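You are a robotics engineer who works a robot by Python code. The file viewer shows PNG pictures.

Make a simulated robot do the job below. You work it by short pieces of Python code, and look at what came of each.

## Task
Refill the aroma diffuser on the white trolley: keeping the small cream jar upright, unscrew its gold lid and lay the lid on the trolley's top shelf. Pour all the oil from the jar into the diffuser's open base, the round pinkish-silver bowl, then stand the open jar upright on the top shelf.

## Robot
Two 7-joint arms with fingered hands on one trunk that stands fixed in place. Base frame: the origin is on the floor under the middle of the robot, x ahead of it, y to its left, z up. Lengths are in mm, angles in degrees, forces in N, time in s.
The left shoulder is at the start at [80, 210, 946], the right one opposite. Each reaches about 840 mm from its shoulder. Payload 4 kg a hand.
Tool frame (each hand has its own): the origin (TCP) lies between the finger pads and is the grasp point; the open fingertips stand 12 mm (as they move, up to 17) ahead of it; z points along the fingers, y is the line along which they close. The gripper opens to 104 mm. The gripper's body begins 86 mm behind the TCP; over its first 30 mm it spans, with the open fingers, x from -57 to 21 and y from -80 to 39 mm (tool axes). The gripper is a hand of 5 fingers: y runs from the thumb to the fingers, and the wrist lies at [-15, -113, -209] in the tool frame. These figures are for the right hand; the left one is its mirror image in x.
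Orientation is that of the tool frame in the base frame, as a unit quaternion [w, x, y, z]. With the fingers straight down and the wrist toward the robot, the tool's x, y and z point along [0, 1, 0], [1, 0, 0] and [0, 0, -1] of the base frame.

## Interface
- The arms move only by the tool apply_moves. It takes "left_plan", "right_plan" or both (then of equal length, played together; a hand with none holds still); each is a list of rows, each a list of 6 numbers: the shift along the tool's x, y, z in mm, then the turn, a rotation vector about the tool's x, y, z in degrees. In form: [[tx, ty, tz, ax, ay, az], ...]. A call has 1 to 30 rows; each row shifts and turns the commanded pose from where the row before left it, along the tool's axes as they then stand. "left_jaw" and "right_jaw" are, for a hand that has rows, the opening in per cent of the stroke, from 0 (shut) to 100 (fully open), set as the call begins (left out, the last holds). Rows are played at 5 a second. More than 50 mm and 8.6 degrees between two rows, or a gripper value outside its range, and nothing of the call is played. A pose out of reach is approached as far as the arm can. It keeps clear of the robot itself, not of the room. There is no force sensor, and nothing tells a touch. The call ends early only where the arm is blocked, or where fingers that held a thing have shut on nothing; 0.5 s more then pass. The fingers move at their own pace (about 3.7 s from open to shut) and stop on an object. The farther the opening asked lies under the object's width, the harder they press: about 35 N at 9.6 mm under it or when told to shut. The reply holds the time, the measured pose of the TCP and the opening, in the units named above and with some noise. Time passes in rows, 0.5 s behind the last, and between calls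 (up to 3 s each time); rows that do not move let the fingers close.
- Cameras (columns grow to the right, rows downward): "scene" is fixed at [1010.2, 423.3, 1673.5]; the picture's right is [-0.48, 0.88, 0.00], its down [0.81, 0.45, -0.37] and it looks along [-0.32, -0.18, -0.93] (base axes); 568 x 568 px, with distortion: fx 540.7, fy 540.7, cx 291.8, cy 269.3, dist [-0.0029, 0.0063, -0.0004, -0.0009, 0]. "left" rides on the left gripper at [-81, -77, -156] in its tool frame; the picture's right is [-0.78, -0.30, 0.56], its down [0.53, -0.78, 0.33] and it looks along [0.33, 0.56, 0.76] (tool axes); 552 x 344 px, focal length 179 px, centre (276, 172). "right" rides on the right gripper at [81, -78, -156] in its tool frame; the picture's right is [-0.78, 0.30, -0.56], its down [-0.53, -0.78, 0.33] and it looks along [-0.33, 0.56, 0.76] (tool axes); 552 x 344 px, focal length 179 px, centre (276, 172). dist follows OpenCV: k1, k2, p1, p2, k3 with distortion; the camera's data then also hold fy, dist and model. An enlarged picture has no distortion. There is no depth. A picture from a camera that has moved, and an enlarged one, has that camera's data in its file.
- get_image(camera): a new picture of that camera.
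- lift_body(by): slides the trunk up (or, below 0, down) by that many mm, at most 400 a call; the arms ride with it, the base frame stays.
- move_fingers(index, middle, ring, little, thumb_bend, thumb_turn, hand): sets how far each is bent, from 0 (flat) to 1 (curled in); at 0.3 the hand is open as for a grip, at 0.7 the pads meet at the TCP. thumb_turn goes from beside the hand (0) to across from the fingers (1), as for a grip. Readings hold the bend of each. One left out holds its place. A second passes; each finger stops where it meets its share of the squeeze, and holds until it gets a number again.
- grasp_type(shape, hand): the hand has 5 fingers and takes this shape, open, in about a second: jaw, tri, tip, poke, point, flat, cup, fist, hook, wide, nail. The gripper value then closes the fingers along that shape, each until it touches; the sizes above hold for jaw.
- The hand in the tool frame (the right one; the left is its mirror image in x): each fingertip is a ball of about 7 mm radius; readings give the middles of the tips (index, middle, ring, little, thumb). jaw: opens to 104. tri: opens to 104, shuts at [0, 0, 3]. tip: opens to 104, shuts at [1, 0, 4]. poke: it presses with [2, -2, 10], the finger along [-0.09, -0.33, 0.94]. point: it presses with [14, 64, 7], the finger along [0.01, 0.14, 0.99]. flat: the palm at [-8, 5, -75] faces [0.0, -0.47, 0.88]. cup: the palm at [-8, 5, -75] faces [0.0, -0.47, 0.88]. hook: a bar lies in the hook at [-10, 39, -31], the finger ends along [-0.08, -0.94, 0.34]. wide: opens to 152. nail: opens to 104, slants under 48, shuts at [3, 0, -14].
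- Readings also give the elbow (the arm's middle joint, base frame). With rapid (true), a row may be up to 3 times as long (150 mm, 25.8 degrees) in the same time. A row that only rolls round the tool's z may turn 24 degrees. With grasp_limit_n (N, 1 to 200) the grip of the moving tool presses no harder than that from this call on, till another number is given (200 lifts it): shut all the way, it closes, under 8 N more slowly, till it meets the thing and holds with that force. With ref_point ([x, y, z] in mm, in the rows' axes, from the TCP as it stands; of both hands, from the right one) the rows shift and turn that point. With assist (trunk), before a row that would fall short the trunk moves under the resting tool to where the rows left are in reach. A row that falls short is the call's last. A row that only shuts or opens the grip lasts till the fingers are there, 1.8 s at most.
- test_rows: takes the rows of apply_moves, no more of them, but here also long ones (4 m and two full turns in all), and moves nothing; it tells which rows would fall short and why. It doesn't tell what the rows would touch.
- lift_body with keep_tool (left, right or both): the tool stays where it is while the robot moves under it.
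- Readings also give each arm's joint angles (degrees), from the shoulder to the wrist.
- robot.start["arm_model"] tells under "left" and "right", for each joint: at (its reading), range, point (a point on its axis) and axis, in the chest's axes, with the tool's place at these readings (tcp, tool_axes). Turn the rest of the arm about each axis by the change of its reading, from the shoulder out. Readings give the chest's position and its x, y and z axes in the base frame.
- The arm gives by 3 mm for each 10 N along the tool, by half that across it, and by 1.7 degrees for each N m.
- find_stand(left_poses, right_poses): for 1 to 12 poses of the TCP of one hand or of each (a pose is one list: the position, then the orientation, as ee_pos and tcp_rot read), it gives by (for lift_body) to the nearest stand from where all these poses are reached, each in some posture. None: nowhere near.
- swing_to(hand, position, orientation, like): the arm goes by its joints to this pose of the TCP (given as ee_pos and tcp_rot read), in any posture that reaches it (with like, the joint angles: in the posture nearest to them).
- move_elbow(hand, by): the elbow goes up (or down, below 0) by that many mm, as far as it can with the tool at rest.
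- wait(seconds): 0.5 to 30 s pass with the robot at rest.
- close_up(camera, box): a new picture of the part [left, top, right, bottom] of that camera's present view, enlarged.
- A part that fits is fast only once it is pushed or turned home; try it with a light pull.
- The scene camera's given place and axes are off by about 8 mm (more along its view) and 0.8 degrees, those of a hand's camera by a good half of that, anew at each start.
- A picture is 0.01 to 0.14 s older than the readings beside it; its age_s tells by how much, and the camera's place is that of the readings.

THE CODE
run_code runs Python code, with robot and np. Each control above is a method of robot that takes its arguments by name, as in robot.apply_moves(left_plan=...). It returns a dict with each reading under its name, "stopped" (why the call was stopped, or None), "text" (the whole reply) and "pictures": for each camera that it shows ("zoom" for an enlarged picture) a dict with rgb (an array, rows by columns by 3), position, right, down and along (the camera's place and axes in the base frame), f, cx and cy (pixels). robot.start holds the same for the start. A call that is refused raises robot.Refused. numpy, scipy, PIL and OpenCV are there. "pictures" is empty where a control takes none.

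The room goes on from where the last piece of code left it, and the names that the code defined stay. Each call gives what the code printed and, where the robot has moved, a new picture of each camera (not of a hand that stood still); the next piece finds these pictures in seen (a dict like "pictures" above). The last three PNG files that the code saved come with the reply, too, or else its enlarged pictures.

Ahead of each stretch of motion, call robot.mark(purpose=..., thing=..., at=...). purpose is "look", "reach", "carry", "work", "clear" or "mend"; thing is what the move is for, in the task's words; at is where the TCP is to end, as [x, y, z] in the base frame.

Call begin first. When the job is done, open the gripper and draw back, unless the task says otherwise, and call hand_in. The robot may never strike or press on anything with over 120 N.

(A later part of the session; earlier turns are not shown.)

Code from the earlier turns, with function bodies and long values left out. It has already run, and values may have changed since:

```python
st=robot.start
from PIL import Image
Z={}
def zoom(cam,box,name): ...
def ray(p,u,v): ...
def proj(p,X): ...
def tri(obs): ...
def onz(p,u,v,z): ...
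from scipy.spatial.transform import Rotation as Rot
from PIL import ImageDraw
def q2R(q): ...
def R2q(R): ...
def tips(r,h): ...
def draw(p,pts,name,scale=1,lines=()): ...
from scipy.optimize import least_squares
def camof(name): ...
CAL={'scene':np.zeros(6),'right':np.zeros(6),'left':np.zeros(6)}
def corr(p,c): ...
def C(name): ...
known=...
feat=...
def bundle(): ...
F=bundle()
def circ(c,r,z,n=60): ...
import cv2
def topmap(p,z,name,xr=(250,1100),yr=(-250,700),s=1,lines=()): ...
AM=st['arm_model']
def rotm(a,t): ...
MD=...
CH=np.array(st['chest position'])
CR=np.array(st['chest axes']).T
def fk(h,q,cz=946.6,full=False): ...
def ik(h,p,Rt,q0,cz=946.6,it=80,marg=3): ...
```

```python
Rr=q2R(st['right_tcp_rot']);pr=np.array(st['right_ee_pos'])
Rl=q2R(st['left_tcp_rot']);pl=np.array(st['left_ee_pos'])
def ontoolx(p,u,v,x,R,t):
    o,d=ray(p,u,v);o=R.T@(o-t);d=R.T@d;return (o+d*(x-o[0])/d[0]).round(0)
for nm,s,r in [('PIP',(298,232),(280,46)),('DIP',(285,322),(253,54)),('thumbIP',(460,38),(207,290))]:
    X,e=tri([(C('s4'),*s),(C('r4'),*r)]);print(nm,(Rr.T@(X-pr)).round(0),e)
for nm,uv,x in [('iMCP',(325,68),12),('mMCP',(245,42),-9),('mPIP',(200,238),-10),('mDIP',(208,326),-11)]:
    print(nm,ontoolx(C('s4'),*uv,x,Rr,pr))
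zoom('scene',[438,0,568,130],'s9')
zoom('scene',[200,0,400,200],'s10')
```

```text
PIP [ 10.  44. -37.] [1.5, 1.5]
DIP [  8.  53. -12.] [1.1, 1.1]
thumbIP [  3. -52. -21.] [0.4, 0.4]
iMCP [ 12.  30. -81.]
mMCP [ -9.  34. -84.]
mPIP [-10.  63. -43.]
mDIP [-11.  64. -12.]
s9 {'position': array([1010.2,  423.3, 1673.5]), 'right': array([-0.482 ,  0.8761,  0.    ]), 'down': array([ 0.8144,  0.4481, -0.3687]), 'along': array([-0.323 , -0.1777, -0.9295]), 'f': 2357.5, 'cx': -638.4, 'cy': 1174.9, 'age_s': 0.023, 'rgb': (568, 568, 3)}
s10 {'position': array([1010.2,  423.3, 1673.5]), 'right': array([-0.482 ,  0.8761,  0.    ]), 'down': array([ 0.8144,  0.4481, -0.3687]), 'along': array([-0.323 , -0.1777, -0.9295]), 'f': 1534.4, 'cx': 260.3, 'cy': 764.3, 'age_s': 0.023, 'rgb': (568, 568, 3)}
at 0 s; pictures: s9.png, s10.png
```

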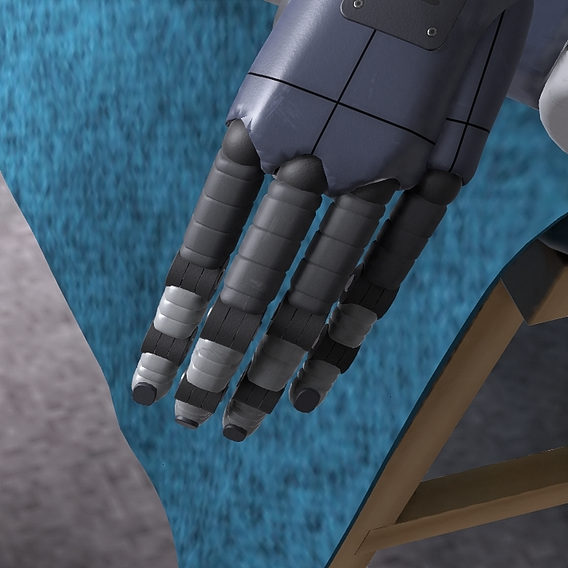

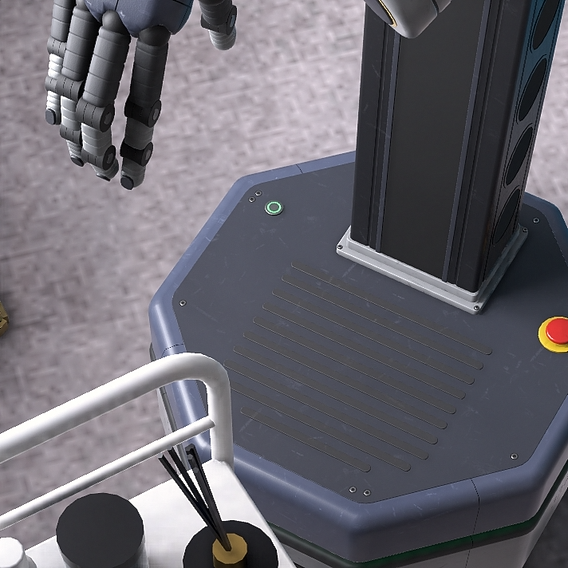

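```python
def seg(a,b,ra,rb,n=4):
    a=np.array(a,float);b=np.array(b,float);return [np.r_[a+(b-a)*t,ra+(rb-ra)*t] for t in np.linspace(0,1,n)]
def hand_model(h,op):
    k=(104-op)/2;S=[];N=[]
    def add(nm,l): S.extend(l);N.extend([nm]*len(l))
    for nm,M,P,D,T in [('index',(12,30,-81),(10,52,-38),(8,59,-13),(6,59,3)),('middle',(-9,34,-84),(-10,61,-43),(-11,64,-13),(-11,59,4)),('ring',(-29,32,-84),(-28,59,-43),(-28,63,-17),(-28,60,0)),('little',(-48,26,-88),(-46,50,-56),(-44,57,-36),(-43,57,-19))]:
        P=np.array(P)-[0,.5*k,-.2*k];D=np.array(D)-[0,.8*k,-.1*k];T=np.array(T)-[0,k,-.15*k]
        add(nm,seg(M,P,10,10)+seg(P,D,10,9,3)+seg(D,T,9,7,3))
    add('thumb',seg((5,-25,-95),(3,-42+.4*k,-52),19,13)+seg((3,-42+.4*k,-52),(2,-54+.75*k,-21),13,10,3)+seg((2,-54+.75*k,-21),(0,-60+k,2+.15*k),10,8,3))
    for x in(-38,-17,4): add('palm',seg((x,18,-92),(x*.8,-35,-118),20,24))
    add('wrist',seg((-15,-50,-128),(-15,-113,-209),40,48,5))
    add('cam',seg((20,-78,-160),(85,-85,-165),20,28,4))
    S=np.array(S)
    if h=='left':S[:,0]*=-1
    return S,np.array(N)
def Rz(a):return Rot.from_euler('z',a,degrees=True).as_matrix()
def Ry(a):return Rot.from_euler('y',a,degrees=True).as_matrix()
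def Rside(az,pitch): return Rz(az)@Ry(pitch)@np.array([[0,0,1],[0,1,0],[-1,0,0.]])
def Rdown(az): return Rz(az)@np.array([[0,1,0],[1,0,0],[0,0,-1.]])
def place(S,p,R): return np.c_[S[:,:3]@R.T+p,S[:,3]]
def dist(A,B):
    D=np.linalg.norm(A[:,None,:3]-B[None,:,:3],axis=2)-A[:,None,3]-B[None,:,3];i,j=np.unravel_index(D.argmin(),D.shape);return D[i,j],i,j
SL,NL=hand_model('left',71)
for pitch,hh in[(10,53),(15,50),(20,48),(25,46)]:
    A=place(SL,np.array([0,0,hh]),Rside(0,pitch))
    print('pitch',pitch,'low',(A[:,2]-A[:,3]).min().round(1),NL[(A[:,2]-A[:,3]).argmin()])
    for op in(61,80):
        SR,NR=hand_model('right',op);o=[]
        for az in range(-180,180,30):
            d,i,j=dist(A,place(SR,np.array([0,0,86]),Rdown(az)));o.append('%d:%.0f%s%s'%(az,d,NL[i][0],NR[j][0]))
        print('  ',op,' '.join(o))
```

```text
pitch 10 low 6.5 little
   61 -180:1ir -150:5ti -120:3tm -90:4tr -60:1it -30:8it 0:20tt 30:7tt 60:6tt 90:3ii 120:2im 150:1ir
   80 -180:-1ir -150:2ti -120:0tm -90:5it -60:-2it -30:1it 0:16tt 30:2tt 60:4tt 90:3ii 120:-3ii 150:-1im
pitch 15 low 5.7 little
   61 -180:-1ir -150:5ti -120:3tm -90:3tr -60:2it -30:7it 0:19tt 30:6tt 60:5tt 90:5ii 120:2ii 150:1ir
   80 -180:-2ir -150:0ti -120:-1tr -90:6it -60:-3it -30:0it 0:14tt 30:0tt 60:4tt 90:5ii 120:-3ii 150:-3im
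pitch 20 low 6.2 little
   61 -180:-3ir -150:4ti -120:1tr -90:2tr -60:0it -30:5it 0:17tt 30:4tt 60:4tt 90:5ii 120:1ii 150:-0ir
   80 -180:-5ir -150:-2ti -120:-5tr -90:6tr -60:-4it -30:-1it 0:12tt 30:-2tt 60:2tt 90:5ii 120:-4ii 150:-6im
pitch 25 low 7.0 little
   61 -180:-4ir -150:2ti -120:-2tr -90:1tr -60:-1it -30:4it 0:15tt 30:2tt 60:2tt 90:4ii 120:1ii 150:-2ir
   80 -180:-8ir -150:-5ti -120:-9tr -90:4tr -60:-5it -30:-2it 0:11pt 30:-4tt 60:1tt 90:4ii 120:-4ii 150:-8im
at 0 s; pictures: none, as the robot has not moved
```

```python
ZS=591.0
BOWL=np.array([818.7,256.8]);RIM=651
CYL=[('bowl',818.7,256.8,68,651),('warm',888,403,73,665),('warm2',888,403,64,715),('warm3',888,403,55,755),('warmb',888,404,26,786),('knob',823,353,15,656),
('big',678,-48,32,743),('tall',637.6,5,22,728),('green',715,27,22,701),('small',675,75,21,692),('candle',566,31,37,669),('reedj',536,125,37,662),('collar',536,125,13,677)]
CAP=[('reed',(536,125,676),(561,118,810),4),('reed',(536,125,676),(562,92,810),4),('reed',(536,125,676),(547,106,810),4),
('h1',(428,52,500),(432,47,722),14),('h1',(432,47,722),(700,-112,722),15),('h2',(762,600,500),(765,597,722),14),('h2',(765,597,722),(1025,440,722),15)]
E0=np.array([428,55.]);EU=np.array([326,539.6]);EU/=np.linalg.norm(EU);EV=np.array([EU[1],-EU[0]])
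def clear(S,skip=()):
    best=(1e9,None,None);P=S[:,:3];r=S[:,3]
    def upd(d,nm):
        nonlocal best
        if nm in skip:return
        i=d.argmin()
        if d[i]<best[0]:best=(round(float(d[i]),1),nm,int(i))
    for nm,x,y,R,z in CYL:
        a=np.hypot(P[:,0]-x,P[:,1]-y)-R;b=P[:,2]-z
        upd(np.hypot(np.maximum(a,0),np.maximum(b,0))+np.minimum(np.maximum(a,b),0)-r,nm)
    for nm,a,b,R in CAP:
        a=np.array(a,float);b=np.array(b,float);t=np.clip((P-a)@(b-a)/((b-a)@(b-a)),0,1)
        upd(np.linalg.norm(P-a-t[:,None]*(b-a),axis=1)-R-r,nm)
    u=(P[:,:2]-E0)@EU;v=(P[:,:2]-E0)@EV
    q=np.stack([np.abs(u-315)-320,np.abs(v-152)-155,P[:,2]-ZS],1)
    upd(np.linalg.norm(np.maximum(q,0),axis=1)+np.minimum(q.max(1),0)-r,'shelf')
    return best
def arm_spheres(h,q,cz):
    Ps=fk(h,q,cz,True)[2];return np.array(seg(Ps[3],Ps[5],55,48,8))
PITCH,HH=15,50
def ring(r,z,n=16):return [np.r_[r*np.cos(a),r*np.sin(a),z,0.5] for a in np.linspace(0,2*np.pi,n,endpoint=False)]
JAR=np.array(ring(35,2)+ring(35.5,30)+ring(35.5,57)+ring(29,85))
def pour_pose(phi,psi,T,lip):
    # jar frame: origin bottom centre, x = hand's forward
    Rj=Rz(psi)@Ry(T)@Rz(-phi)
    lj=Rz(phi)@np.array([28,0,85.])
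    pj=lip-Rj@lj
    return pj,Rj,pj+Rj@np.array([-2,0,HH]),Rj@Rside(0,PITCH)
qL=np.array(st['left_joint angles'])
for cz in (946,850):
  for az in(-40,-20,0):
    q,e=ik('left',np.array([669,330,641.]),Rside(az,15),qL,cz,200);print(cz,az,q.round(0),round(e,1),fk('left',q,cz,True)[2][3].round(0))
for phi,psi in [(-45,-60),(-45,-75),(-45,-90),(-60,-75),(-60,-90),(-30,-60),(-30,-80),(100,60),(110,60),(110,70),(120,70),(120,80),(130,80),(130,90)]:
    out=[]
    d=np.array([np.cos(np.radians(psi)),np.sin(np.radians(psi))])
    for T in(0,30,50,70,90,110,130,145):
        for z in range(660,900,5):
            pj,Rj,p,R=pour_pose(phi,psi,T,np.r_[BOWL-10*d,z])
            w=p+R@[15,-113.5,-209];sh=np.array([80,211,850])
            S=np.r_[place(SL,p,R),place(JAR,pj,Rj),np.array(seg(w,w+(sh-w)*.4,48,52,6))]
            c=clear(S)
            if c[0]>=12:break
            last=c
        out.append('%d:%d(%s,%.0f)'%(T,z-RIM,last[1][:5],np.linalg.norm(w-sh)))
    print(phi,psi,' '.join(out))
```

```text
946 -40 [ 59.  31. -58.  68.  75. -13.  30.] 0.1 [139. 344. 683.]
946 -20 [ 32.  18. -26.  75. -31. -17. 121.] 0.0 [139. 259. 655.]
946 0 [ 34.  26. -51.  71. -56. -52. 164.] 0.0 [172. 292. 671.]
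850 -40 [ 56.  33. -48.  81.  45. -27.  60.] 0.1 [153. 346. 592.]
850 -20 [ 43.  26. -41.  88. -15. -34. 113.] 0.0 [156. 301. 573.]
850 0 [ 35.  32. -50.  84. -42. -60. 146.] 0.0 [192. 307. 588.]
-45 -60 0:99(bowl,499) 30:89(bowl,501) 50:74(bowl,511) 70:89(reed,524) 90:119(reed,543) 110:139(reed,563) 130:164(reed,582) 145:179(reed,592)
-45 -75 0:99(bowl,509) 30:89(bowl,505) 50:89(warm2,506) 70:74(warm2,511) 90:44(warm2,521) 110:104(reed,528) 130:149(reed,538) 145:174(reed,544)
-45 -90 0:169(warm3,534) 30:159(warm3,529) 50:144(warm3,524) 70:129(warm3,519) 90:99(warm3,514) 110:44(warm2,516) 130:14(bowl,524) 145:19(shelf,528)
-60 -75 0:99(bowl,509) 30:89(bowl,509) 50:94(warm2,509) 70:79(warm2,513) 90:44(warm2,523) 110:59(small,524) 130:119(reed,518) 145:164(reed,517)
-60 -90 0:129(warm2,514) 30:159(warm3,509) 50:144(warm3,508) 70:129(warm3,507) 90:104(warm3,508) 110:44(warm2,519) 130:24(shelf,525) 145:44(shelf,522)
-30 -60 0:99(bowl,500) 30:89(bowl,499) 50:74(bowl,513) 70:39(bowl,535) 90:49(reed,563) 110:89(reed,595) 130:124(reed,625) 145:154(reed,642)
-30 -80 0:149(warm3,541) 30:139(warm3,536) 50:114(warm3,535) 70:89(warm2,535) 90:59(warm2,539) 110:14(bowl,550) 130:109(reed,561) 145:149(reed,570)
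100 60 0:99(bowl,500) 30:94(bowl,504) 50:84(bowl,518) 70:69(bowl,539) 90:54(bowl,565) 110:44(bowl,592) 130:34(bowl,618) 145:29(bowl,636)
110 60 0:99(bowl,518) 30:99(bowl,520) 50:94(bowl,529) 70:79(bowl,544) 90:59(bowl,561) 110:49(bowl,579) 130:44(bowl,596) 145:39(bowl,607)
110 70 0:99(bowl,506) 30:99(bowl,506) 50:94(bowl,512) 70:79(bowl,522) 90:59(bowl,536) 110:49(bowl,551) 130:44(bowl,564) 145:39(bowl,574)
120 70 0:99(bowl,523) 30:104(bowl,523) 50:99(bowl,526) 70:84(bowl,532) 90:69(bowl,539) 110:64(bowl,545) 130:54(bowl,552) 145:44(bowl,557)
120 80 0:99(bowl,512) 30:104(bowl,511) 50:99(bowl,513) 70:84(bowl,517) 90:69(bowl,522) 110:64(bowl,527) 130:54(bowl,532) 145:44(bowl,537)
130 80 0:99(bowl,529) 30:104(bowl,530) 50:104(bowl,530) 70:99(bowl,530) 90:79(bowl,534) 110:74(bowl,533) 130:64(bowl,534) 145:54(shelf,535)
130 90 0:99(bowl,518) 30:104(bowl,519) 50:104(bowl,520) 70:99(bowl,522) 90:79(bowl,527) 110:74(bowl,528) 130:64(bowl,530) 145:54(shelf,532)
at 0 s; pictures: none, as the robot has not moved
```

```python
CMD={h:(np.array(st[h+'_ee_pos'],float),q2R(st[h+'_tcp_rot'])) for h in('left','right')}
def to_rows(start,poses):
    p,R=start;rows=[]
    for p2,R2 in poses:
        rows.append(np.r_[R.T@(np.array(p2)-p),np.degrees(Rot.from_matrix(R.T@R2).as_rotvec())].round(4).tolist());p,R=np.array(p2,float),R2
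    return rows
def test(h,poses):
    r=robot.test_rows(**{h+'_plan':to_rows(CMD[h],poses)});return r['text']
A=np.array
print(test('left',[(A([560,365,720.]),Rside(-25,15)),(A([669,330,641.]),Rside(-25,15)),(A([669,330,680.]),Rside(-25,15)),(A([430,230,690.]),Rside(-35,15))]))
for U in[(430,230),(400,200),(380,170)]:
    print(U,test('right',[(A([U[0],U[1],850.]),Rdown(-30)),(A([U[0],U[1],726.]),Rdown(-30))]+[(A([U[0],U[1],726.]),Rdown(a)) for a in(-45,-60,-75)]))
    print(U,test('right',[(A([U[0],U[1],850.]),Rdown(-30)),(A([U[0],U[1],726.]),Rdown(-30))]+[(A([U[0],U[1],726.]),Rdown(a)) for a in(0,30,60,90,120,150,180)]))
print(test('right',[(A([430,230,800.]),Rdown(30)),(A([603,238,720.]),Rdown(30)),(A([603,238,606.]),Rdown(30))]))
print(robot.find_stand(right_poses=[[603,238,606]+R2q(Rdown(30))])['text'])
```

```text
every row is in reach
left fingertips at the last pose, as now bent (base frame): [[466.0, 275.0, 697.0], [464.0, 277.0, 681.0], [458.0, 283.0, 665.0], [438.0, 293.0, 656.0], [397.0, 180.0, 692.0]]
(430, 230) right hand would fall short: row 5 (row 5: joint 4 at its end (1 is at the shoulder); short by 1.0 mm and 15.0 degrees; no clear posture reaches the last pose from here; it does with the tool turned by [29.0, 8.0, 0.0] degrees about the base axes; with assist the robot looks for a place from which the rows are in reach)
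right fingertips at the last pose, as now bent (base frame): [[452.0, 176.0, 723.0], [435.0, 170.0, 722.0], [419.0, 166.0, 726.0], [404.0, 164.0, 744.0], [415.0, 287.0, 724.0]]
(430, 230) right hand would fall short: row 9 (row 9: joint 4 at its end (1 is at the shoulder); short by 2.0 mm and 30.0 degrees; no clear posture reaches the last pose from here; it does with the tool turned by [21.0, -21.0, 0.0] degrees about the base axes; with assist the robot looks for a place from which the rows are in reach)
right fingertips at the last pose, as now bent (base frame): [[373.0, 224.0, 723.0], [372.0, 241.0, 722.0], [372.0, 258.0, 726.0], [374.0, 273.0, 745.0], [490.0, 230.0, 724.0]]
(400, 200) every row is in reach
right fingertips at the last pose, as now bent (base frame): [[421.0, 145.0, 722.0], [405.0, 140.0, 721.0], [389.0, 136.0, 725.0], [374.0, 134.0, 744.0], [385.0, 257.0, 724.0]]
(400, 200) right hand would fall short: row 9 (row 9: joint 4, 6 at its end (1 is at the shoulder); short by 2.0 mm and 4.0 degrees; no clear posture reaches the last pose from here; it does with the tool turned by [11.0, -11.0, 0.0] degrees about the base axes; with assist the robot looks for a place from which the rows are in reach)
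right fingertips at the last pose, as now bent (base frame): [[343.0, 194.0, 722.0], [342.0, 211.0, 721.0], [342.0, 228.0, 725.0], [344.0, 243.0, 745.0], [460.0, 200.0, 724.0]]
(380, 170) every row is in reach
right fingertips at the last pose, as now bent (base frame): [[401.0, 116.0, 722.0], [385.0, 110.0, 721.0], [369.0, 106.0, 725.0], [354.0, 104.0, 744.0], [365.0, 227.0, 724.0]]
(380, 170) every row is in reach
right fingertips at the last pose, as now bent (base frame): [[323.0, 164.0, 722.0], [322.0, 181.0, 721.0], [322.0, 198.0, 725.0], [324.0, 213.0, 744.0], [440.0, 170.0, 724.0]]
every row is in reach
right fingertips at the last pose, as now bent (base frame): [[651.0, 272.0, 603.0], [661.0, 258.0, 602.0], [669.0, 243.0, 606.0], [675.0, 229.0, 625.0], [553.0, 209.0, 604.0]]
by: None
at 0 s; pictures: scene
```

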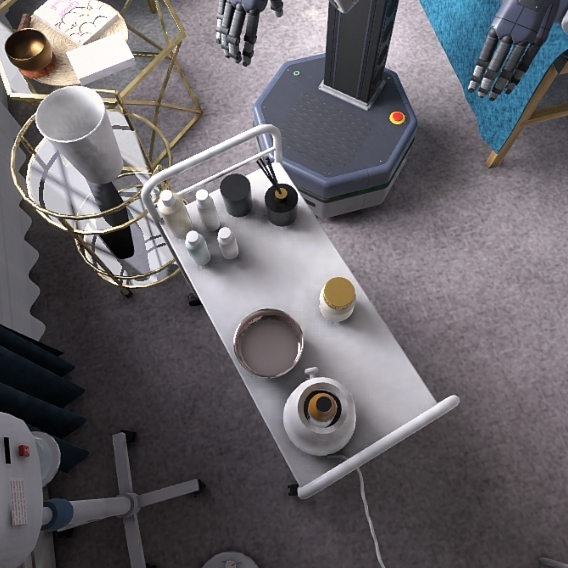

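```python
from scipy.spatial.transform import Slerp
def interp(a,b,n):
    s=Slerp([0,1],Rot.from_matrix([a[1],b[1]]));return [(a[0]+(b[0]-a[0])*t,s(t).as_matrix()) for t in np.linspace(0,1,n+1)[1:]]
def sim(h,q,cz,keys,op=71,n=8,skip=()):
    cur=fk(h,q,cz);S,N=hand_model(h,op)
    for k in keys:
        worst=(1e9,)
        for p,R in interp(cur,k,n):
            q,e=ik(h,p,R,q,cz,marg=1)
            c=clear(np.r_[place(S,p,R),arm_spheres(h,q,cz)],skip)
            if c[0]<worst[0]:worst=(c[0],c[1],str(N[c[2]]) if c[2]<len(N) else 'arm')
        cur=k;Ps=fk(h,q,cz,True)[2]
        print(k[0].round(0),q.round(0),'e%.1f'%e,'elb',Ps[3].round(0),'wr',Ps[5].round(0),worst)
    return q
np.set_printoptions(suppress=True,linewidth=200)
cz=886
d=np.array([np.cos(np.radians(68)),np.sin(np.radians(68))])
sim('left',qL,cz,[(A([560,375,720.]),Rside(-25,15)),(A([669,330,641.]),Rside(-25,15)),(A([669,330,680.]),Rside(-25,15)),(A([430,215,690.]),Rside(-30,15))]+
  [pour_pose(102,68,T,np.r_[BOWL-10*d,RIM+z])[2:] for T,z in[(0,105),(30,100),(60,82),(90,58),(120,45),(145,38)]])
print()
qR=np.array(st['right_joint angles'])
sim('right',qR,cz,[(A([430,215,800.]),Rdown(-60)),(A([430,215,726.]),Rdown(-60))]+[(A([430,215,726.]),Rdown(a)) for a in(-30,0,30,60,90)]+[(A([430,215,780.]),Rdown(60)),(A([603,245,720.]),Rdown(25)),(A([603,245,606.]),Rdown(25))],op=61)
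```

```text
[560. 375. 720.] [ 73.  16. -49. 110.  22. -42.  73.] e0.0 elb [ 86. 283. 594.] wr [325. 359. 760.] (110.2, 'shelf', 'ring')
[669. 330. 641.] [ 46.  23. -41.  83.  -5. -24. 101.] e0.0 elb [144. 297. 605.] wr [434. 314. 681.] (5.7, 'shelf', 'little')
[669. 330. 680.] [ 47.  27. -42.  88.  -2. -31. 100.] e0.1 elb [154. 308. 611.] wr [434. 314. 720.] (10.6, 'shelf', 'little')
[430. 215. 690.] [ 47. -37. -26. 135.  28. -30.  37.] e0.1 elb [-58.  74. 657.] wr [195. 220. 730.] (46.0, 'shelf', 'little')
[803. 223. 721.] [ 28.  56. -55.  58.  -4. -27. 129.] e0.1 elb [288. 340. 711.] wr [568. 244. 761.] (21.9, 'bowl', 'little')
[798. 210. 734.] [ 29.  61. -53.  59.  29. -36. 127.] e0.0 elb [297. 348. 729.] wr [574. 258. 803.] (19.3, 'bowl', 'little')
[797. 207. 739.] [ 28.  62. -45.  53.  55. -43. 126.] e0.0 elb [304. 343. 735.] wr [588. 292. 818.] (15.7, 'bowl', 'little')
[800. 216. 737.] [ 25.  64. -34.  42.  76. -51. 125.] e0.0 elb [313. 331. 738.] wr [606. 337. 805.] (15.4, 'bowl', 'ring')
[807. 233. 737.] [ 22.  68. -22.  23.  93. -60. 126.] e0.0 elb [330. 319. 758.] wr [624. 381. 777.] (15.7, 'bowl', 'middle')
[814. 251. 733.] [ 20.  75. -13.   3. 103. -68. 128.] e5.1 elb [346. 311. 788.] wr [629. 403. 742.] (19.7, 'bowl', 'index')

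[430. 215. 800.] [ -65.  104.  126.    8. -163. -114.  108.] e1.8 elb [189.  58. 971.] wr [ 359.  304. 1009.] (78.7, 'reed', 'index')
[430. 215. 726.] [ -68.  100.  127.   17. -162. -104.  110.] e0.1 elb [175.  70. 950.] wr [360. 306. 935.] (79.9, 'reedj', 'index')
[430. 215. 726.] [ -83.  109.  122.   49. -163.  -72.   82.] e0.0 elb [ 97.  71. 995.] wr [324. 259. 935.] (78.0, 'reedj', 'middle')
[430. 215. 726.] [ -87.  119.  127.   68. -163.  -44.   52.] e0.0 elb [  80.   48. 1042.] wr [317. 200. 935.] (74.6, 'reedj', 'ring')
[430. 215. 726.] [ -85.  123.  126.   78. -129.  -31.   -6.] e0.0 elb [  88.   37. 1059.] wr [339. 145. 935.] (75.1, 'reedj', 'ring')
[430. 215. 726.] [-76. 123. 127.  77. -99. -44. -61.] e0.0 elb [ 123.   33. 1060.] wr [386. 109. 935.] (84.7, 'reedj', 'ring')
[430. 215. 726.] [-64. 121. 134.  66. -99. -63. -87.] e0.0 elb [ 179.   22. 1052.] wr [445. 102. 935.] (81.8, 'reed', 'wrist')
[430. 215. 780.] [-81. 123. 114.  75. -99. -55. -55.] e0.0 elb [ 102.   38. 1056.] wr [386. 109. 989.] (86.5, 'reed', 'wrist')
[603. 245. 720.] [ -54.   97.  102.   23. -109.  -55.    8.] e0.0 elb [241.  42. 926.] wr [506. 183. 929.] (54.3, 'reed', 'wrist')
[603. 245. 606.] [ -53.   85.  104.   20. -108.  -44.   11.] e0.0 elb [247.  41. 867.] wr [506. 183. 815.] (0.8, 'shelf', 'middle')
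at 0 s; pictures: none, as the robot has not moved
```

```python
LAST=st
def show(r,hs=('left','right')):
    print('t',r['t'],'stopped',r['stopped'],'chest',r['chest position'])
    for h in hs:
        p=A(r[h+'_ee_pos']);R=q2R(r[h+'_tcp_rot'])
        print(h,p,'err',(p-CMD[h][0]).round(1),'rot err',np.degrees(Rot.from_matrix(R@CMD[h][1].T).as_rotvec()).round(1),'op',r[h+'_opening'],'q',r[h+'_joint angles'],'elb',r[h+'_elbow'])
def ease(n,ramp=.25):
    t=np.linspace(0,1,n*20+1);v=np.minimum(1,np.minimum(t,1-t)/ramp+.15);s=np.cumsum(v);s=(s-s[0])/(s[-1]-s[0]);return s[20::20]
def path(keys,mm=35,deg=7.5,n=None,smooth=0):
    # keys: list of (p,R) including the start; returns eased poses
    c=[max(np.linalg.norm(b[0]-a[0])/mm,np.degrees(Rot.from_matrix(a[1].T@b[1]).magnitude())/deg,1e-6) for a,b in zip(keys,keys[1:])]
    cum=np.r_[0,np.cumsum(c)]
    if n is None:n=max(2,int(np.ceil(cum[-1]*1.22)))
    s=np.clip(ease(n)*cum[-1],0,cum[-1]);sl=Slerp(cum,Rot.from_matrix([k[1] for k in keys]));P=A([k[0] for k in keys],float)
    def at(x):return A([np.interp(x,cum,P[:,i]) for i in range(3)])
    out=[]
    for x in s:
        w=min(smooth,x,cum[-1]-x)
        out.append((np.mean([at(x+u*w) for u in np.linspace(-1,1,9)],0),sl(x).as_matrix()))
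    return out
def play(left=None,right=None,**kw):
    global LAST
    a={}
    if left:a['left_plan']=to_rows(CMD['left'],left)
    if right:a['right_plan']=to_rows(CMD['right'],right)
    r=robot.apply_moves(**a,**kw);LAST=r
    if left:CMD['left']=left[-1]
    if right:CMD['right']=right[-1]
    show(r)
    if r['stopped']:print(r['text'])
    return r
pre=(A([573,376,672.]),Rside(-25,15))
robot.mark(purpose='reach',thing='small cream jar',at=pre[0].tolist())
r=robot.lift_body(by=-80);LAST=r
for h in CMD:CMD[h]=(CMD[h][0]+[0,0,-80],CMD[h][1])
show(r)
pl_=path([CMD['left'],pre],deg=8)
print(len(pl_),test('left',pl_))
if 'every row' in test('left',pl_): play(left=pl_,left_jaw=100)
```

```text
t 1.6 stopped None chest [1.8, 2.1, 864.1]
left [325.4 395.7 911.4] err [0.2 2.  1.6] rot err [-0.2  0.   0. ] op 103.5 q [87.6, 94.5, -26.7, 101.1, 97.8, -115.3, 18.0] elb [83.9, 511.2, 868.5]
right [425.4  32.8 878.4] err [-0.1  0.3 -0.9] rot err [-0.  -0.  -0.1] op 103.4 q [-68.2, 85.5, 27.9, 90.6, -71.9, -115.4, -7.6] elb [178.7, 67.9, 819.3]
15 every row is in reach
left fingertips at the last pose, as now bent (base frame): [[601.0, 427.0, 679.0], [598.0, 429.0, 662.0], [591.0, 433.0, 647.0], [570.0, 440.0, 637.0], [549.0, 322.0, 674.0]]
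t 5.7 stopped None chest [1.7, 0.7, 865.0]
left [571.7 375.4 674.6] err [-1.3 -0.6  2.6] rot err [-0.  -0.  -0.1] op 103.5 q [71.5, 14.6, -47.8, 105.2, 22.7, -37.1, 70.7] elb [88.9, 273.9, 570.4]
right [425.8  32.8 878.1] err [ 0.3  0.3 -1.2] rot err [0. 0. 0.] op 103.4 q [-68.3, 85.1, 28.1, 90.9, -71.7, -115.3, -7.5] elb [180.2, 69.7, 822.4]
at 6 s; pictures: scene, right, left
```

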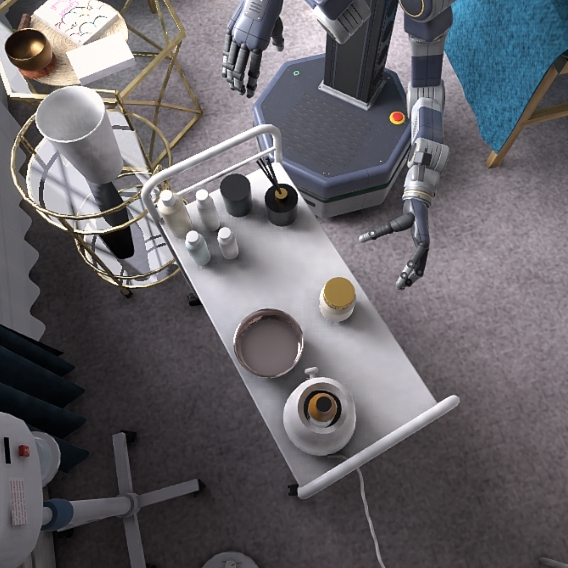

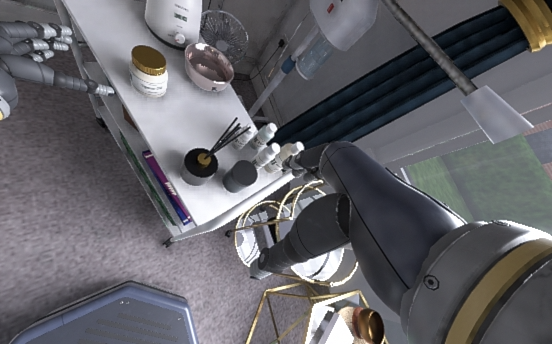

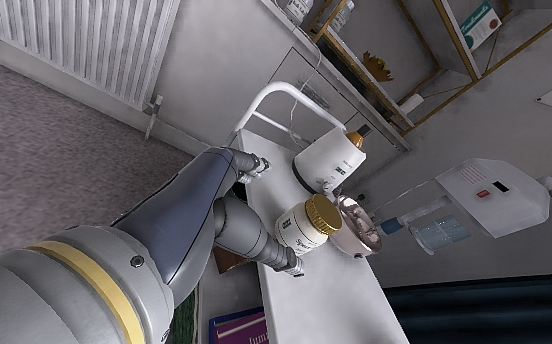

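```python
S1=LAST
zoom('left',[262,180,392,261],'l11');Image.open('l11.png').resize((1104,688),Image.LANCZOS).save('l11.png')
zoom('scene',[310,205,440,335],'s11');draw(C('s11'),tips(S1,'left'),'s11',2)
zoom('right',[40,15,240,140],'r11');draw(C('r11'),list(tips(S1,'left'))+[F['lid'],F['knob'],F['ON'],F['bowl']],'r11',2)
```

```text
l11 {'position': array([421.3, 360.6, 791.9]), 'right': array([ 0.545 , -0.5811,  0.6044]), 'down': array([-0.1626, -0.7804, -0.6037]), 'along': array([ 0.8226,  0.2307, -0.5198]), 'f': 758.8, 'cx': 59.4, 'cy': -33.9, 'age_s': 0.048, 'rgb': (344, 552, 3)}
s11 {'position': array([1010.2,  423.3, 1673.5]), 'right': array([-0.482 ,  0.8761,  0.    ]), 'down': array([ 0.8144,  0.4481, -0.3687]), 'along': array([-0.323 , -0.1777, -0.9295]), 'f': 2360.6, 'cx': -79.7, 'cy': 280.8, 'age_s': 0.047, 'rgb': (568, 568, 3)}
r11 {'position': array([ 349. ,  112. , 1033.3]), 'right': array([ 0.297 , -0.7748,  0.5581]), 'down': array([-0.7764, -0.5362, -0.3313]), 'along': array([ 0.5559, -0.3348, -0.7608]), 'f': 491.8, 'cx': 650.3, 'cy': 432.1, 'age_s': 0.036, 'rgb': (344, 552, 3)}
at 6 s; pictures: l11.png, s11.png, r11.png
```

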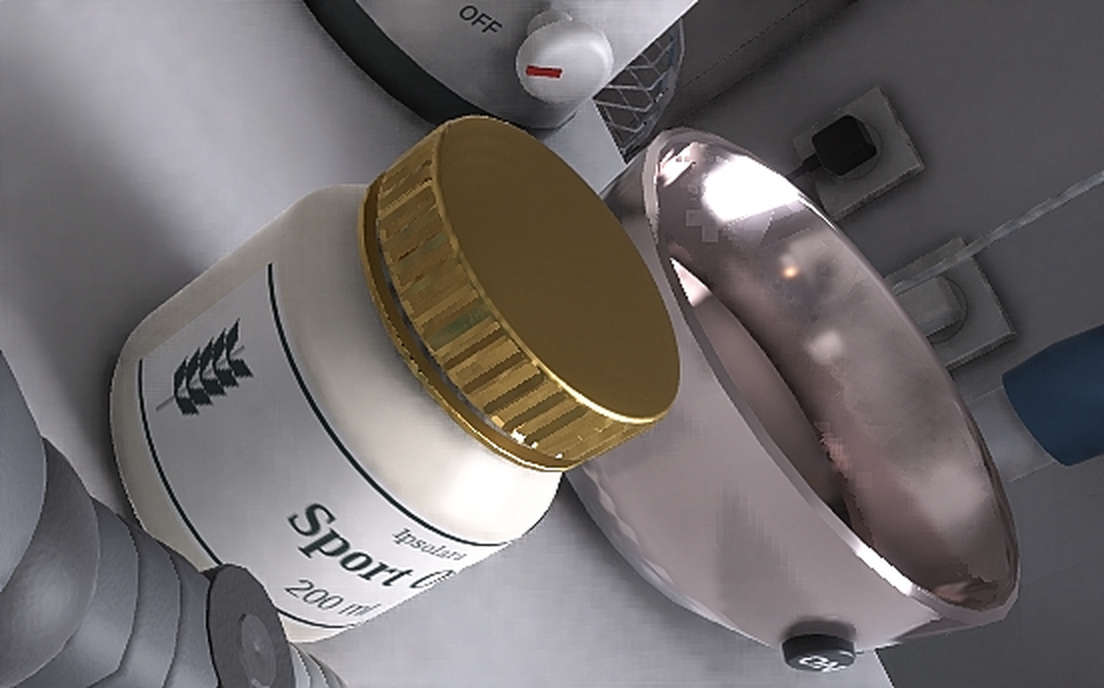

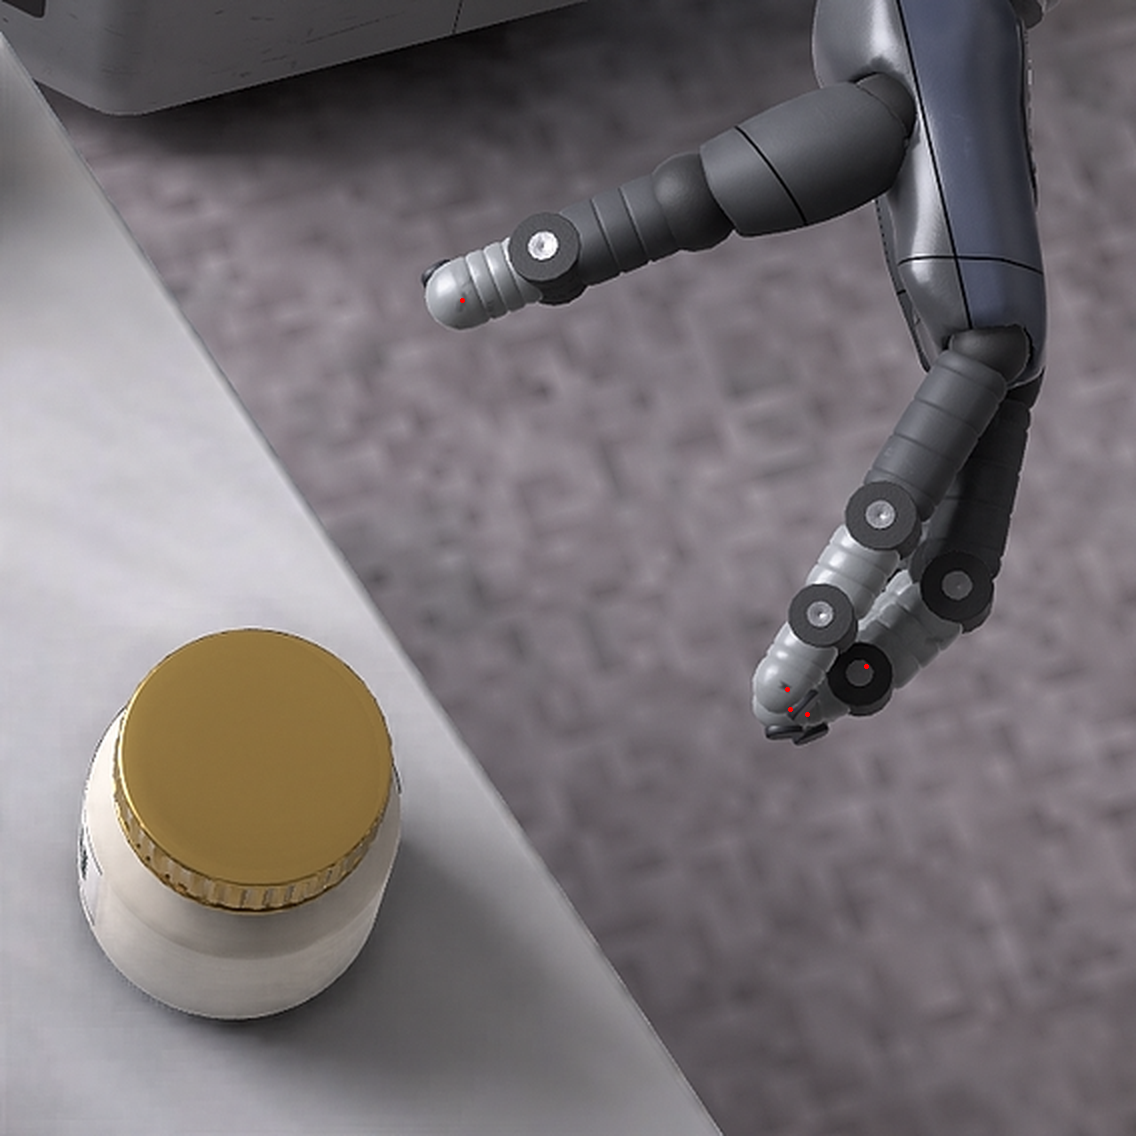

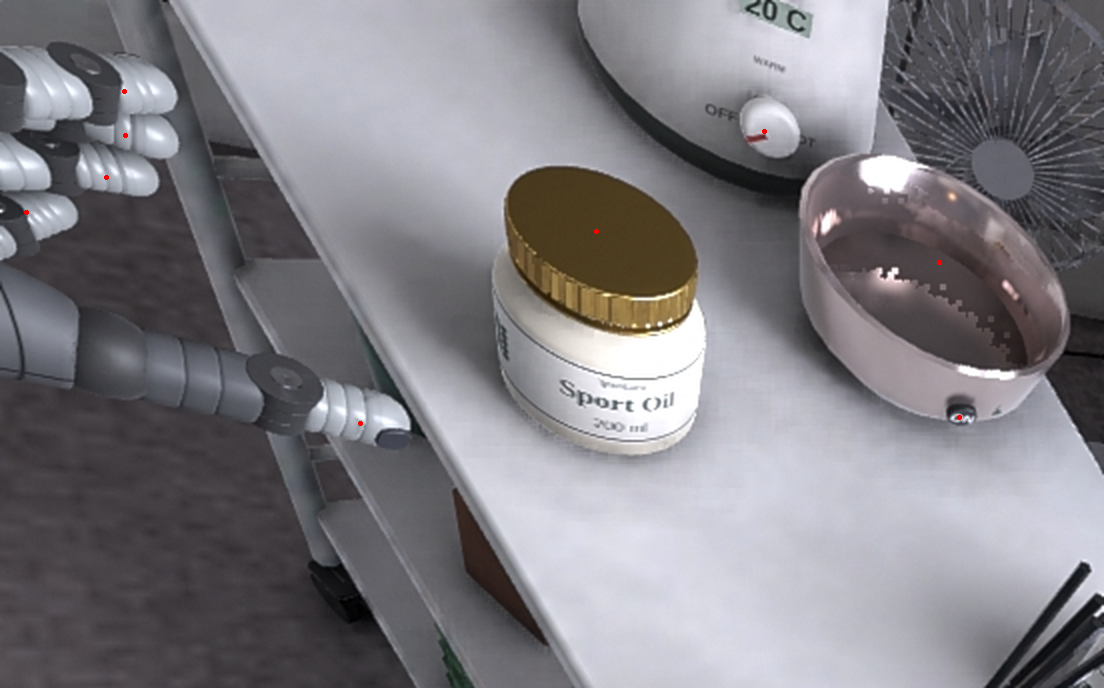

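```python
t1=tips(S1,'left')
known+=[('s11',t1[4],230,146,2.5),('s11',t1[0],392,342,3),('r11',t1[0],73,44,3),('r11',t1[1],75.5,68,3),('r11',t1[2],66,87,3),('r11',t1[3],26,106.5,3),('r11',t1[4],192,209.5,3)]
feat['knob']+=[('l11',283,32),('r11',385,64)]
feat['ON']+=[('l11',410,331),('r11',481,209)]
feat['lid']+=[('r11',301,116)]
circs={'lid':dict(x0=[671,330,678,30],obs={'l11':A([(436,160),(445,225),(480,292),(520,345),(570,393),(620,418),(655,420),(678,385),(672,320),(640,252),(590,190),(540,143),(490,119),(455,122)])/2,
 's2':A([(405,500),(775,500),(588,323),(588,674),(455,378),(720,375)])/2})}
def circres(p,c,uv):
    P=proj(p,circ(c,c[3],c[2],240));D=np.linalg.norm(P[None]-uv[:,None],axis=2);i=D.argmin(1).clip(1,238)
    t=P[i+1]-P[i-1];t/=np.linalg.norm(t,axis=1)[:,None];e=uv-P[i];return t[:,0]*e[:,1]-t[:,1]*e[:,0]
def bundle():
    names=list(feat);cams=['scene','right','left']
    X0=[tri([(C(n),u,v) for n,u,v in feat[k]])[0] for k in names]
    used=set([k[0] for k in known]+[o[0] for f in feat.values() for o in f])
    def res(x):
        cal={c:x[6*i:6*i+6] for i,c in enumerate(cams)}
        P={n:corr(Z[n],cal[camof(n)]) for n in used}
        r=[cal['scene']/A([6,6,10,.5,.5,.5]),cal['right']/A([3,3,5,.3,.3,.3]),cal['left']/A([3,3,5,.3,.3,.3])]
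        for n,X,u,v,s in known: r.append((proj(P[n],X)-[u,v])/s)
        for i,k in enumerate(names):
            X=x[18+3*i:21+3*i]
            for n,u,v in feat[k]: r.append((proj(P[n],X)-[u,v])/(3 if k in('bowl','knob') else 2))
        for n,uv in circs['lid']['obs'].items(): r.append(circres(P[n],np.r_[x[18:21],x[-1]],uv)/3)
        return np.concatenate(r)
    s=least_squares(res,np.concatenate([CAL[c] for c in cams]+X0+[[30]]),loss='soft_l1')
    sd=np.sqrt(np.diag(np.linalg.inv(s.jac.T@s.jac)))
    for i,c in enumerate(cams): CAL[c]=s.x[6*i:6*i+6]; print(c,CAL[c].round(2))
    out={}
    for i,k in enumerate(names): out[k]=s.x[18+3*i:21+3*i]; print(k,out[k].round(1),sd[18+3*i:21+3*i].round(1))
    print('r',s.x[-1],'rms',np.sqrt(np.mean(s.fun**2)),np.abs(s.fun).max());print(s.fun[18:18+2*len(known)].round(1))
    return out
F=bundle();J=F['lid']
L=[circ(J,30,J[2]),circ(J,30.5,J[2]-15),circ(J,30.5,J[2]-20),circ(J,35.5,J[2]-30),circ(J,35.5,J[2]-36),circ(J,35.5,J[2]-75),circ(J,33,J[2]-87),circ(F['bowl'],67.5,F['bowl'][2])]
for n in['l11','s11','r11']: draw(C(n),[J]+list(t1),n+'o',2,L)
```

```text
scene [ 3.02  1.83  6.99 -0.32 -0.6  -0.24]
right [-1.62 -4.37 -3.81  0.06 -0.18 -0.2 ]
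left [  1.2   -8.66 -10.19  -0.32   0.28   0.17]
lid [670.1 332.9 674.9] [0.9 0.7 1. ]
bowl [818.9 259.6 646.2] [1.9 1.8 3.2]
knob [821.4 356.  638.2] [2.1 1.4 2.1]
big [679.2 -48.1 737.8] [1.7 1.8 2.6]
tall [638.1   5.3 723.3] [1.6 1.6 2.5]
green [716.1  27.9 695.8] [1.6 1.6 2.7]
small [675.4  75.9 687. ] [1.6 1.5 2.7]
candle [565.9  30.8 663.3] [1.6 1.7 3. ]
collar [535.3 125.4 671.6] [1.4 1.3 2.7]
warmcap [887.9 408.7 781.3] [1.5 1.5 2.8]
ON [773.  212.3 611.9] [3.  1.2 2.3]
r 30.069736418015545 rms 0.6999574590839698 2.8882198740162637
[ 0.3 -0.9 -0.5 -1.1  0.8 -1.5  0.5 -0.4 -0.6 -1.3 -0.6  0.4 -0.6  0.1 -0.3  0.5 -1.3  1.  -0.4  0.2  0.1 -0.7  0.1  0.1  0.7 -1.4 -0.9 -0.4  0.3 -1.   0.1 -0.6 -1.6 -2.5 -1.1  0.4 -1.1 -0.1  0.1
  0.6 -0.8 -0.2 -0.7  0.3 -0.4 -0.4 -1.3  0.3]
at 6 s; pictures: l11o.png, s11o.png, r11o.png
```

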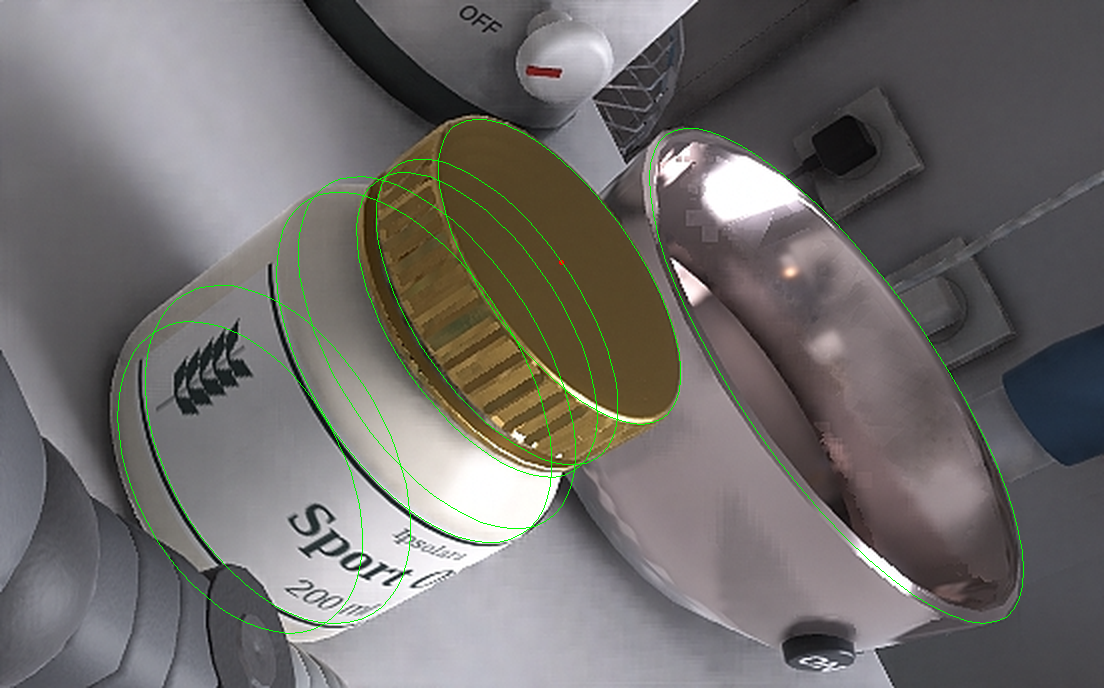

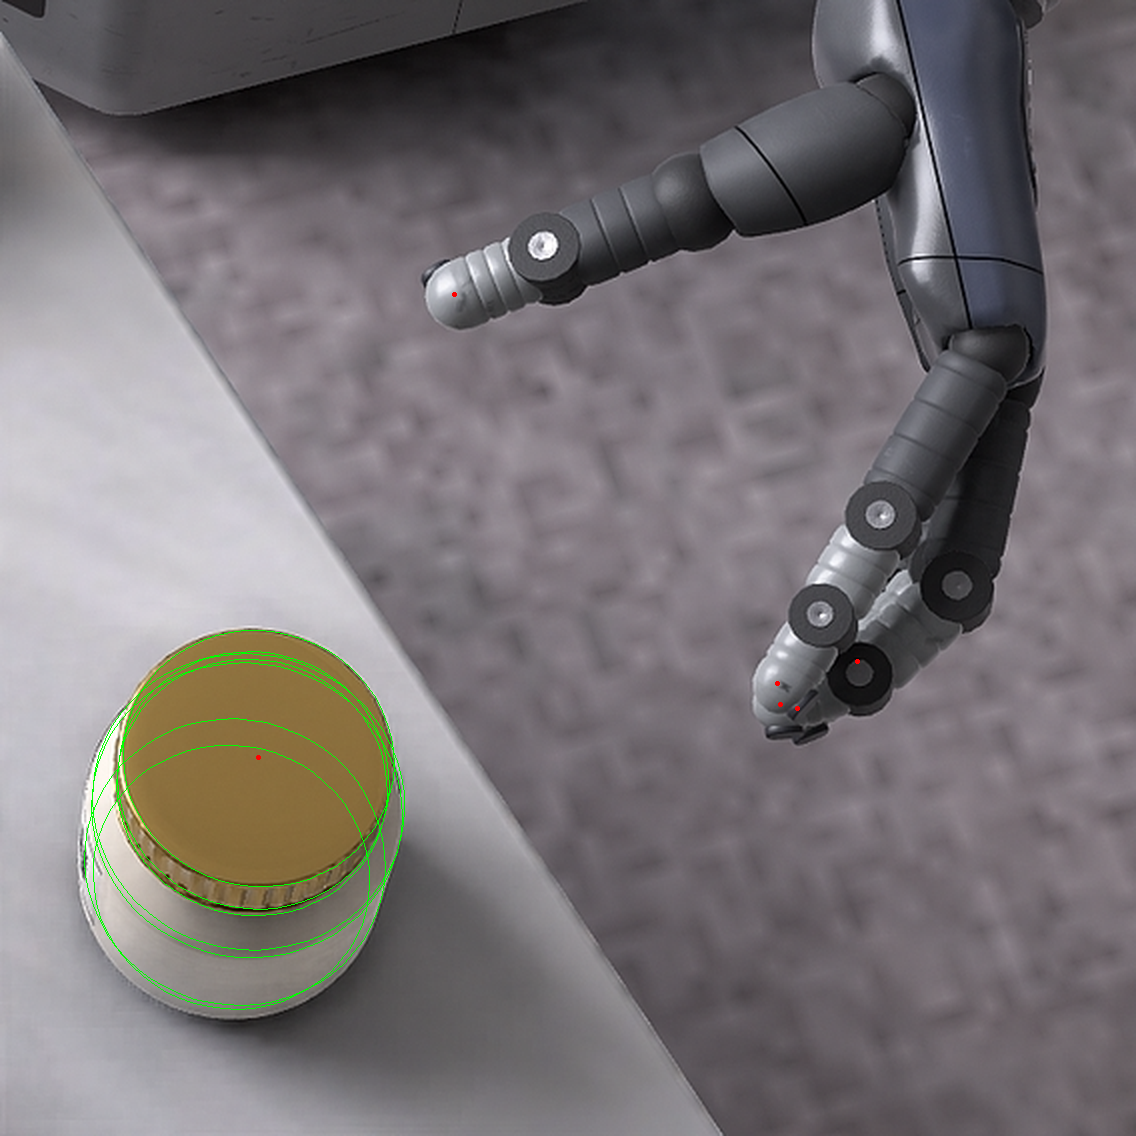

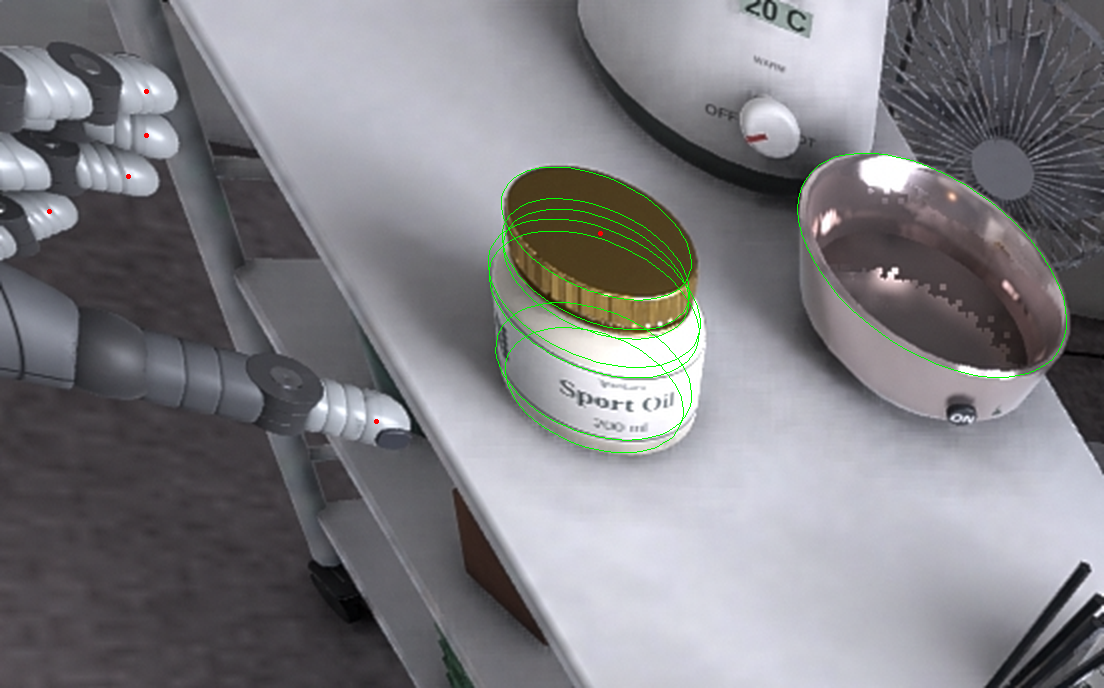

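```python
def anchor(h,r=None):
    r=r or LAST; CMD[h]=(A(r[h+'_ee_pos'],float),CMD[h][1])
anchor('left')
g=(A([668.3,333.5,637.]),Rside(-25,15))
robot.mark(purpose='reach',thing='small cream jar',at=g[0].tolist())
r=play(left=path([CMD['left'],g],mm=18))
S2=LAST
zoom('scene',[290,240,400,350],'s12');draw(C('s12'),tips(S2,'left'),'s12',1)
zoom('left',[205,140,425,300],'l12');draw(C('l12'),tips(S2,'left'),'l12',2,L)
zoom('right',[85,30,205,120],'r12');draw(C('r12'),tips(S2,'left'),'r12',1)
```

```text
t 7.8 stopped None chest [1.9, 0.7, 864.8]
left [669.2 333.8 637. ] err [0.9 0.3 0. ] rot err [ 0.1  0.  -0.1] op 103.5 q [46.2, 24.5, -40.1, 85.2, -2.0, -27.0, 98.6] elb [149.7, 300.1, 583.6]
right [425.7  32.8 878.2] err [ 0.2  0.3 -1.1] rot err [0. 0. 0.] op 103.4 q [-68.4, 85.1, 28.0, 90.9, -71.8, -115.3, -7.5] elb [180.2, 69.7, 822.4]
s12 {'position': array([1010.2,  423.3, 1673.5]), 'right': array([-0.482 ,  0.8761,  0.    ]), 'down': array([ 0.8144,  0.4481, -0.3687]), 'along': array([-0.323 , -0.1777, -0.9295]), 'f': 2789.8, 'cx': 9.1, 'cy': 151.1, 'age_s': 0.046, 'rgb': (568, 568, 3)}
l12 {'position': array([519.2, 319. , 754.2]), 'right': array([ 0.5459, -0.5794,  0.6052]), 'down': array([-0.1619, -0.7816, -0.6023]), 'along': array([ 0.8221,  0.2308, -0.5205]), 'f': 384.2, 'cx': 192.2, 'cy': 68.8, 'age_s': 0.047, 'rgb': (344, 552, 3)}
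r12 {'position': array([ 348.8,  112. , 1033.3]), 'right': array([ 0.2969, -0.7748,  0.5581]), 'down': array([-0.7763, -0.5362, -0.3314]), 'along': array([ 0.556 , -0.3349, -0.7607]), 'f': 683.0, 'cx': 776.7, 'cy': 542.8, 'age_s': 0.035, 'rgb': (344, 552, 3)}
at 8 s; pictures: scene, left, s12.png, l12.png, r12.png
```

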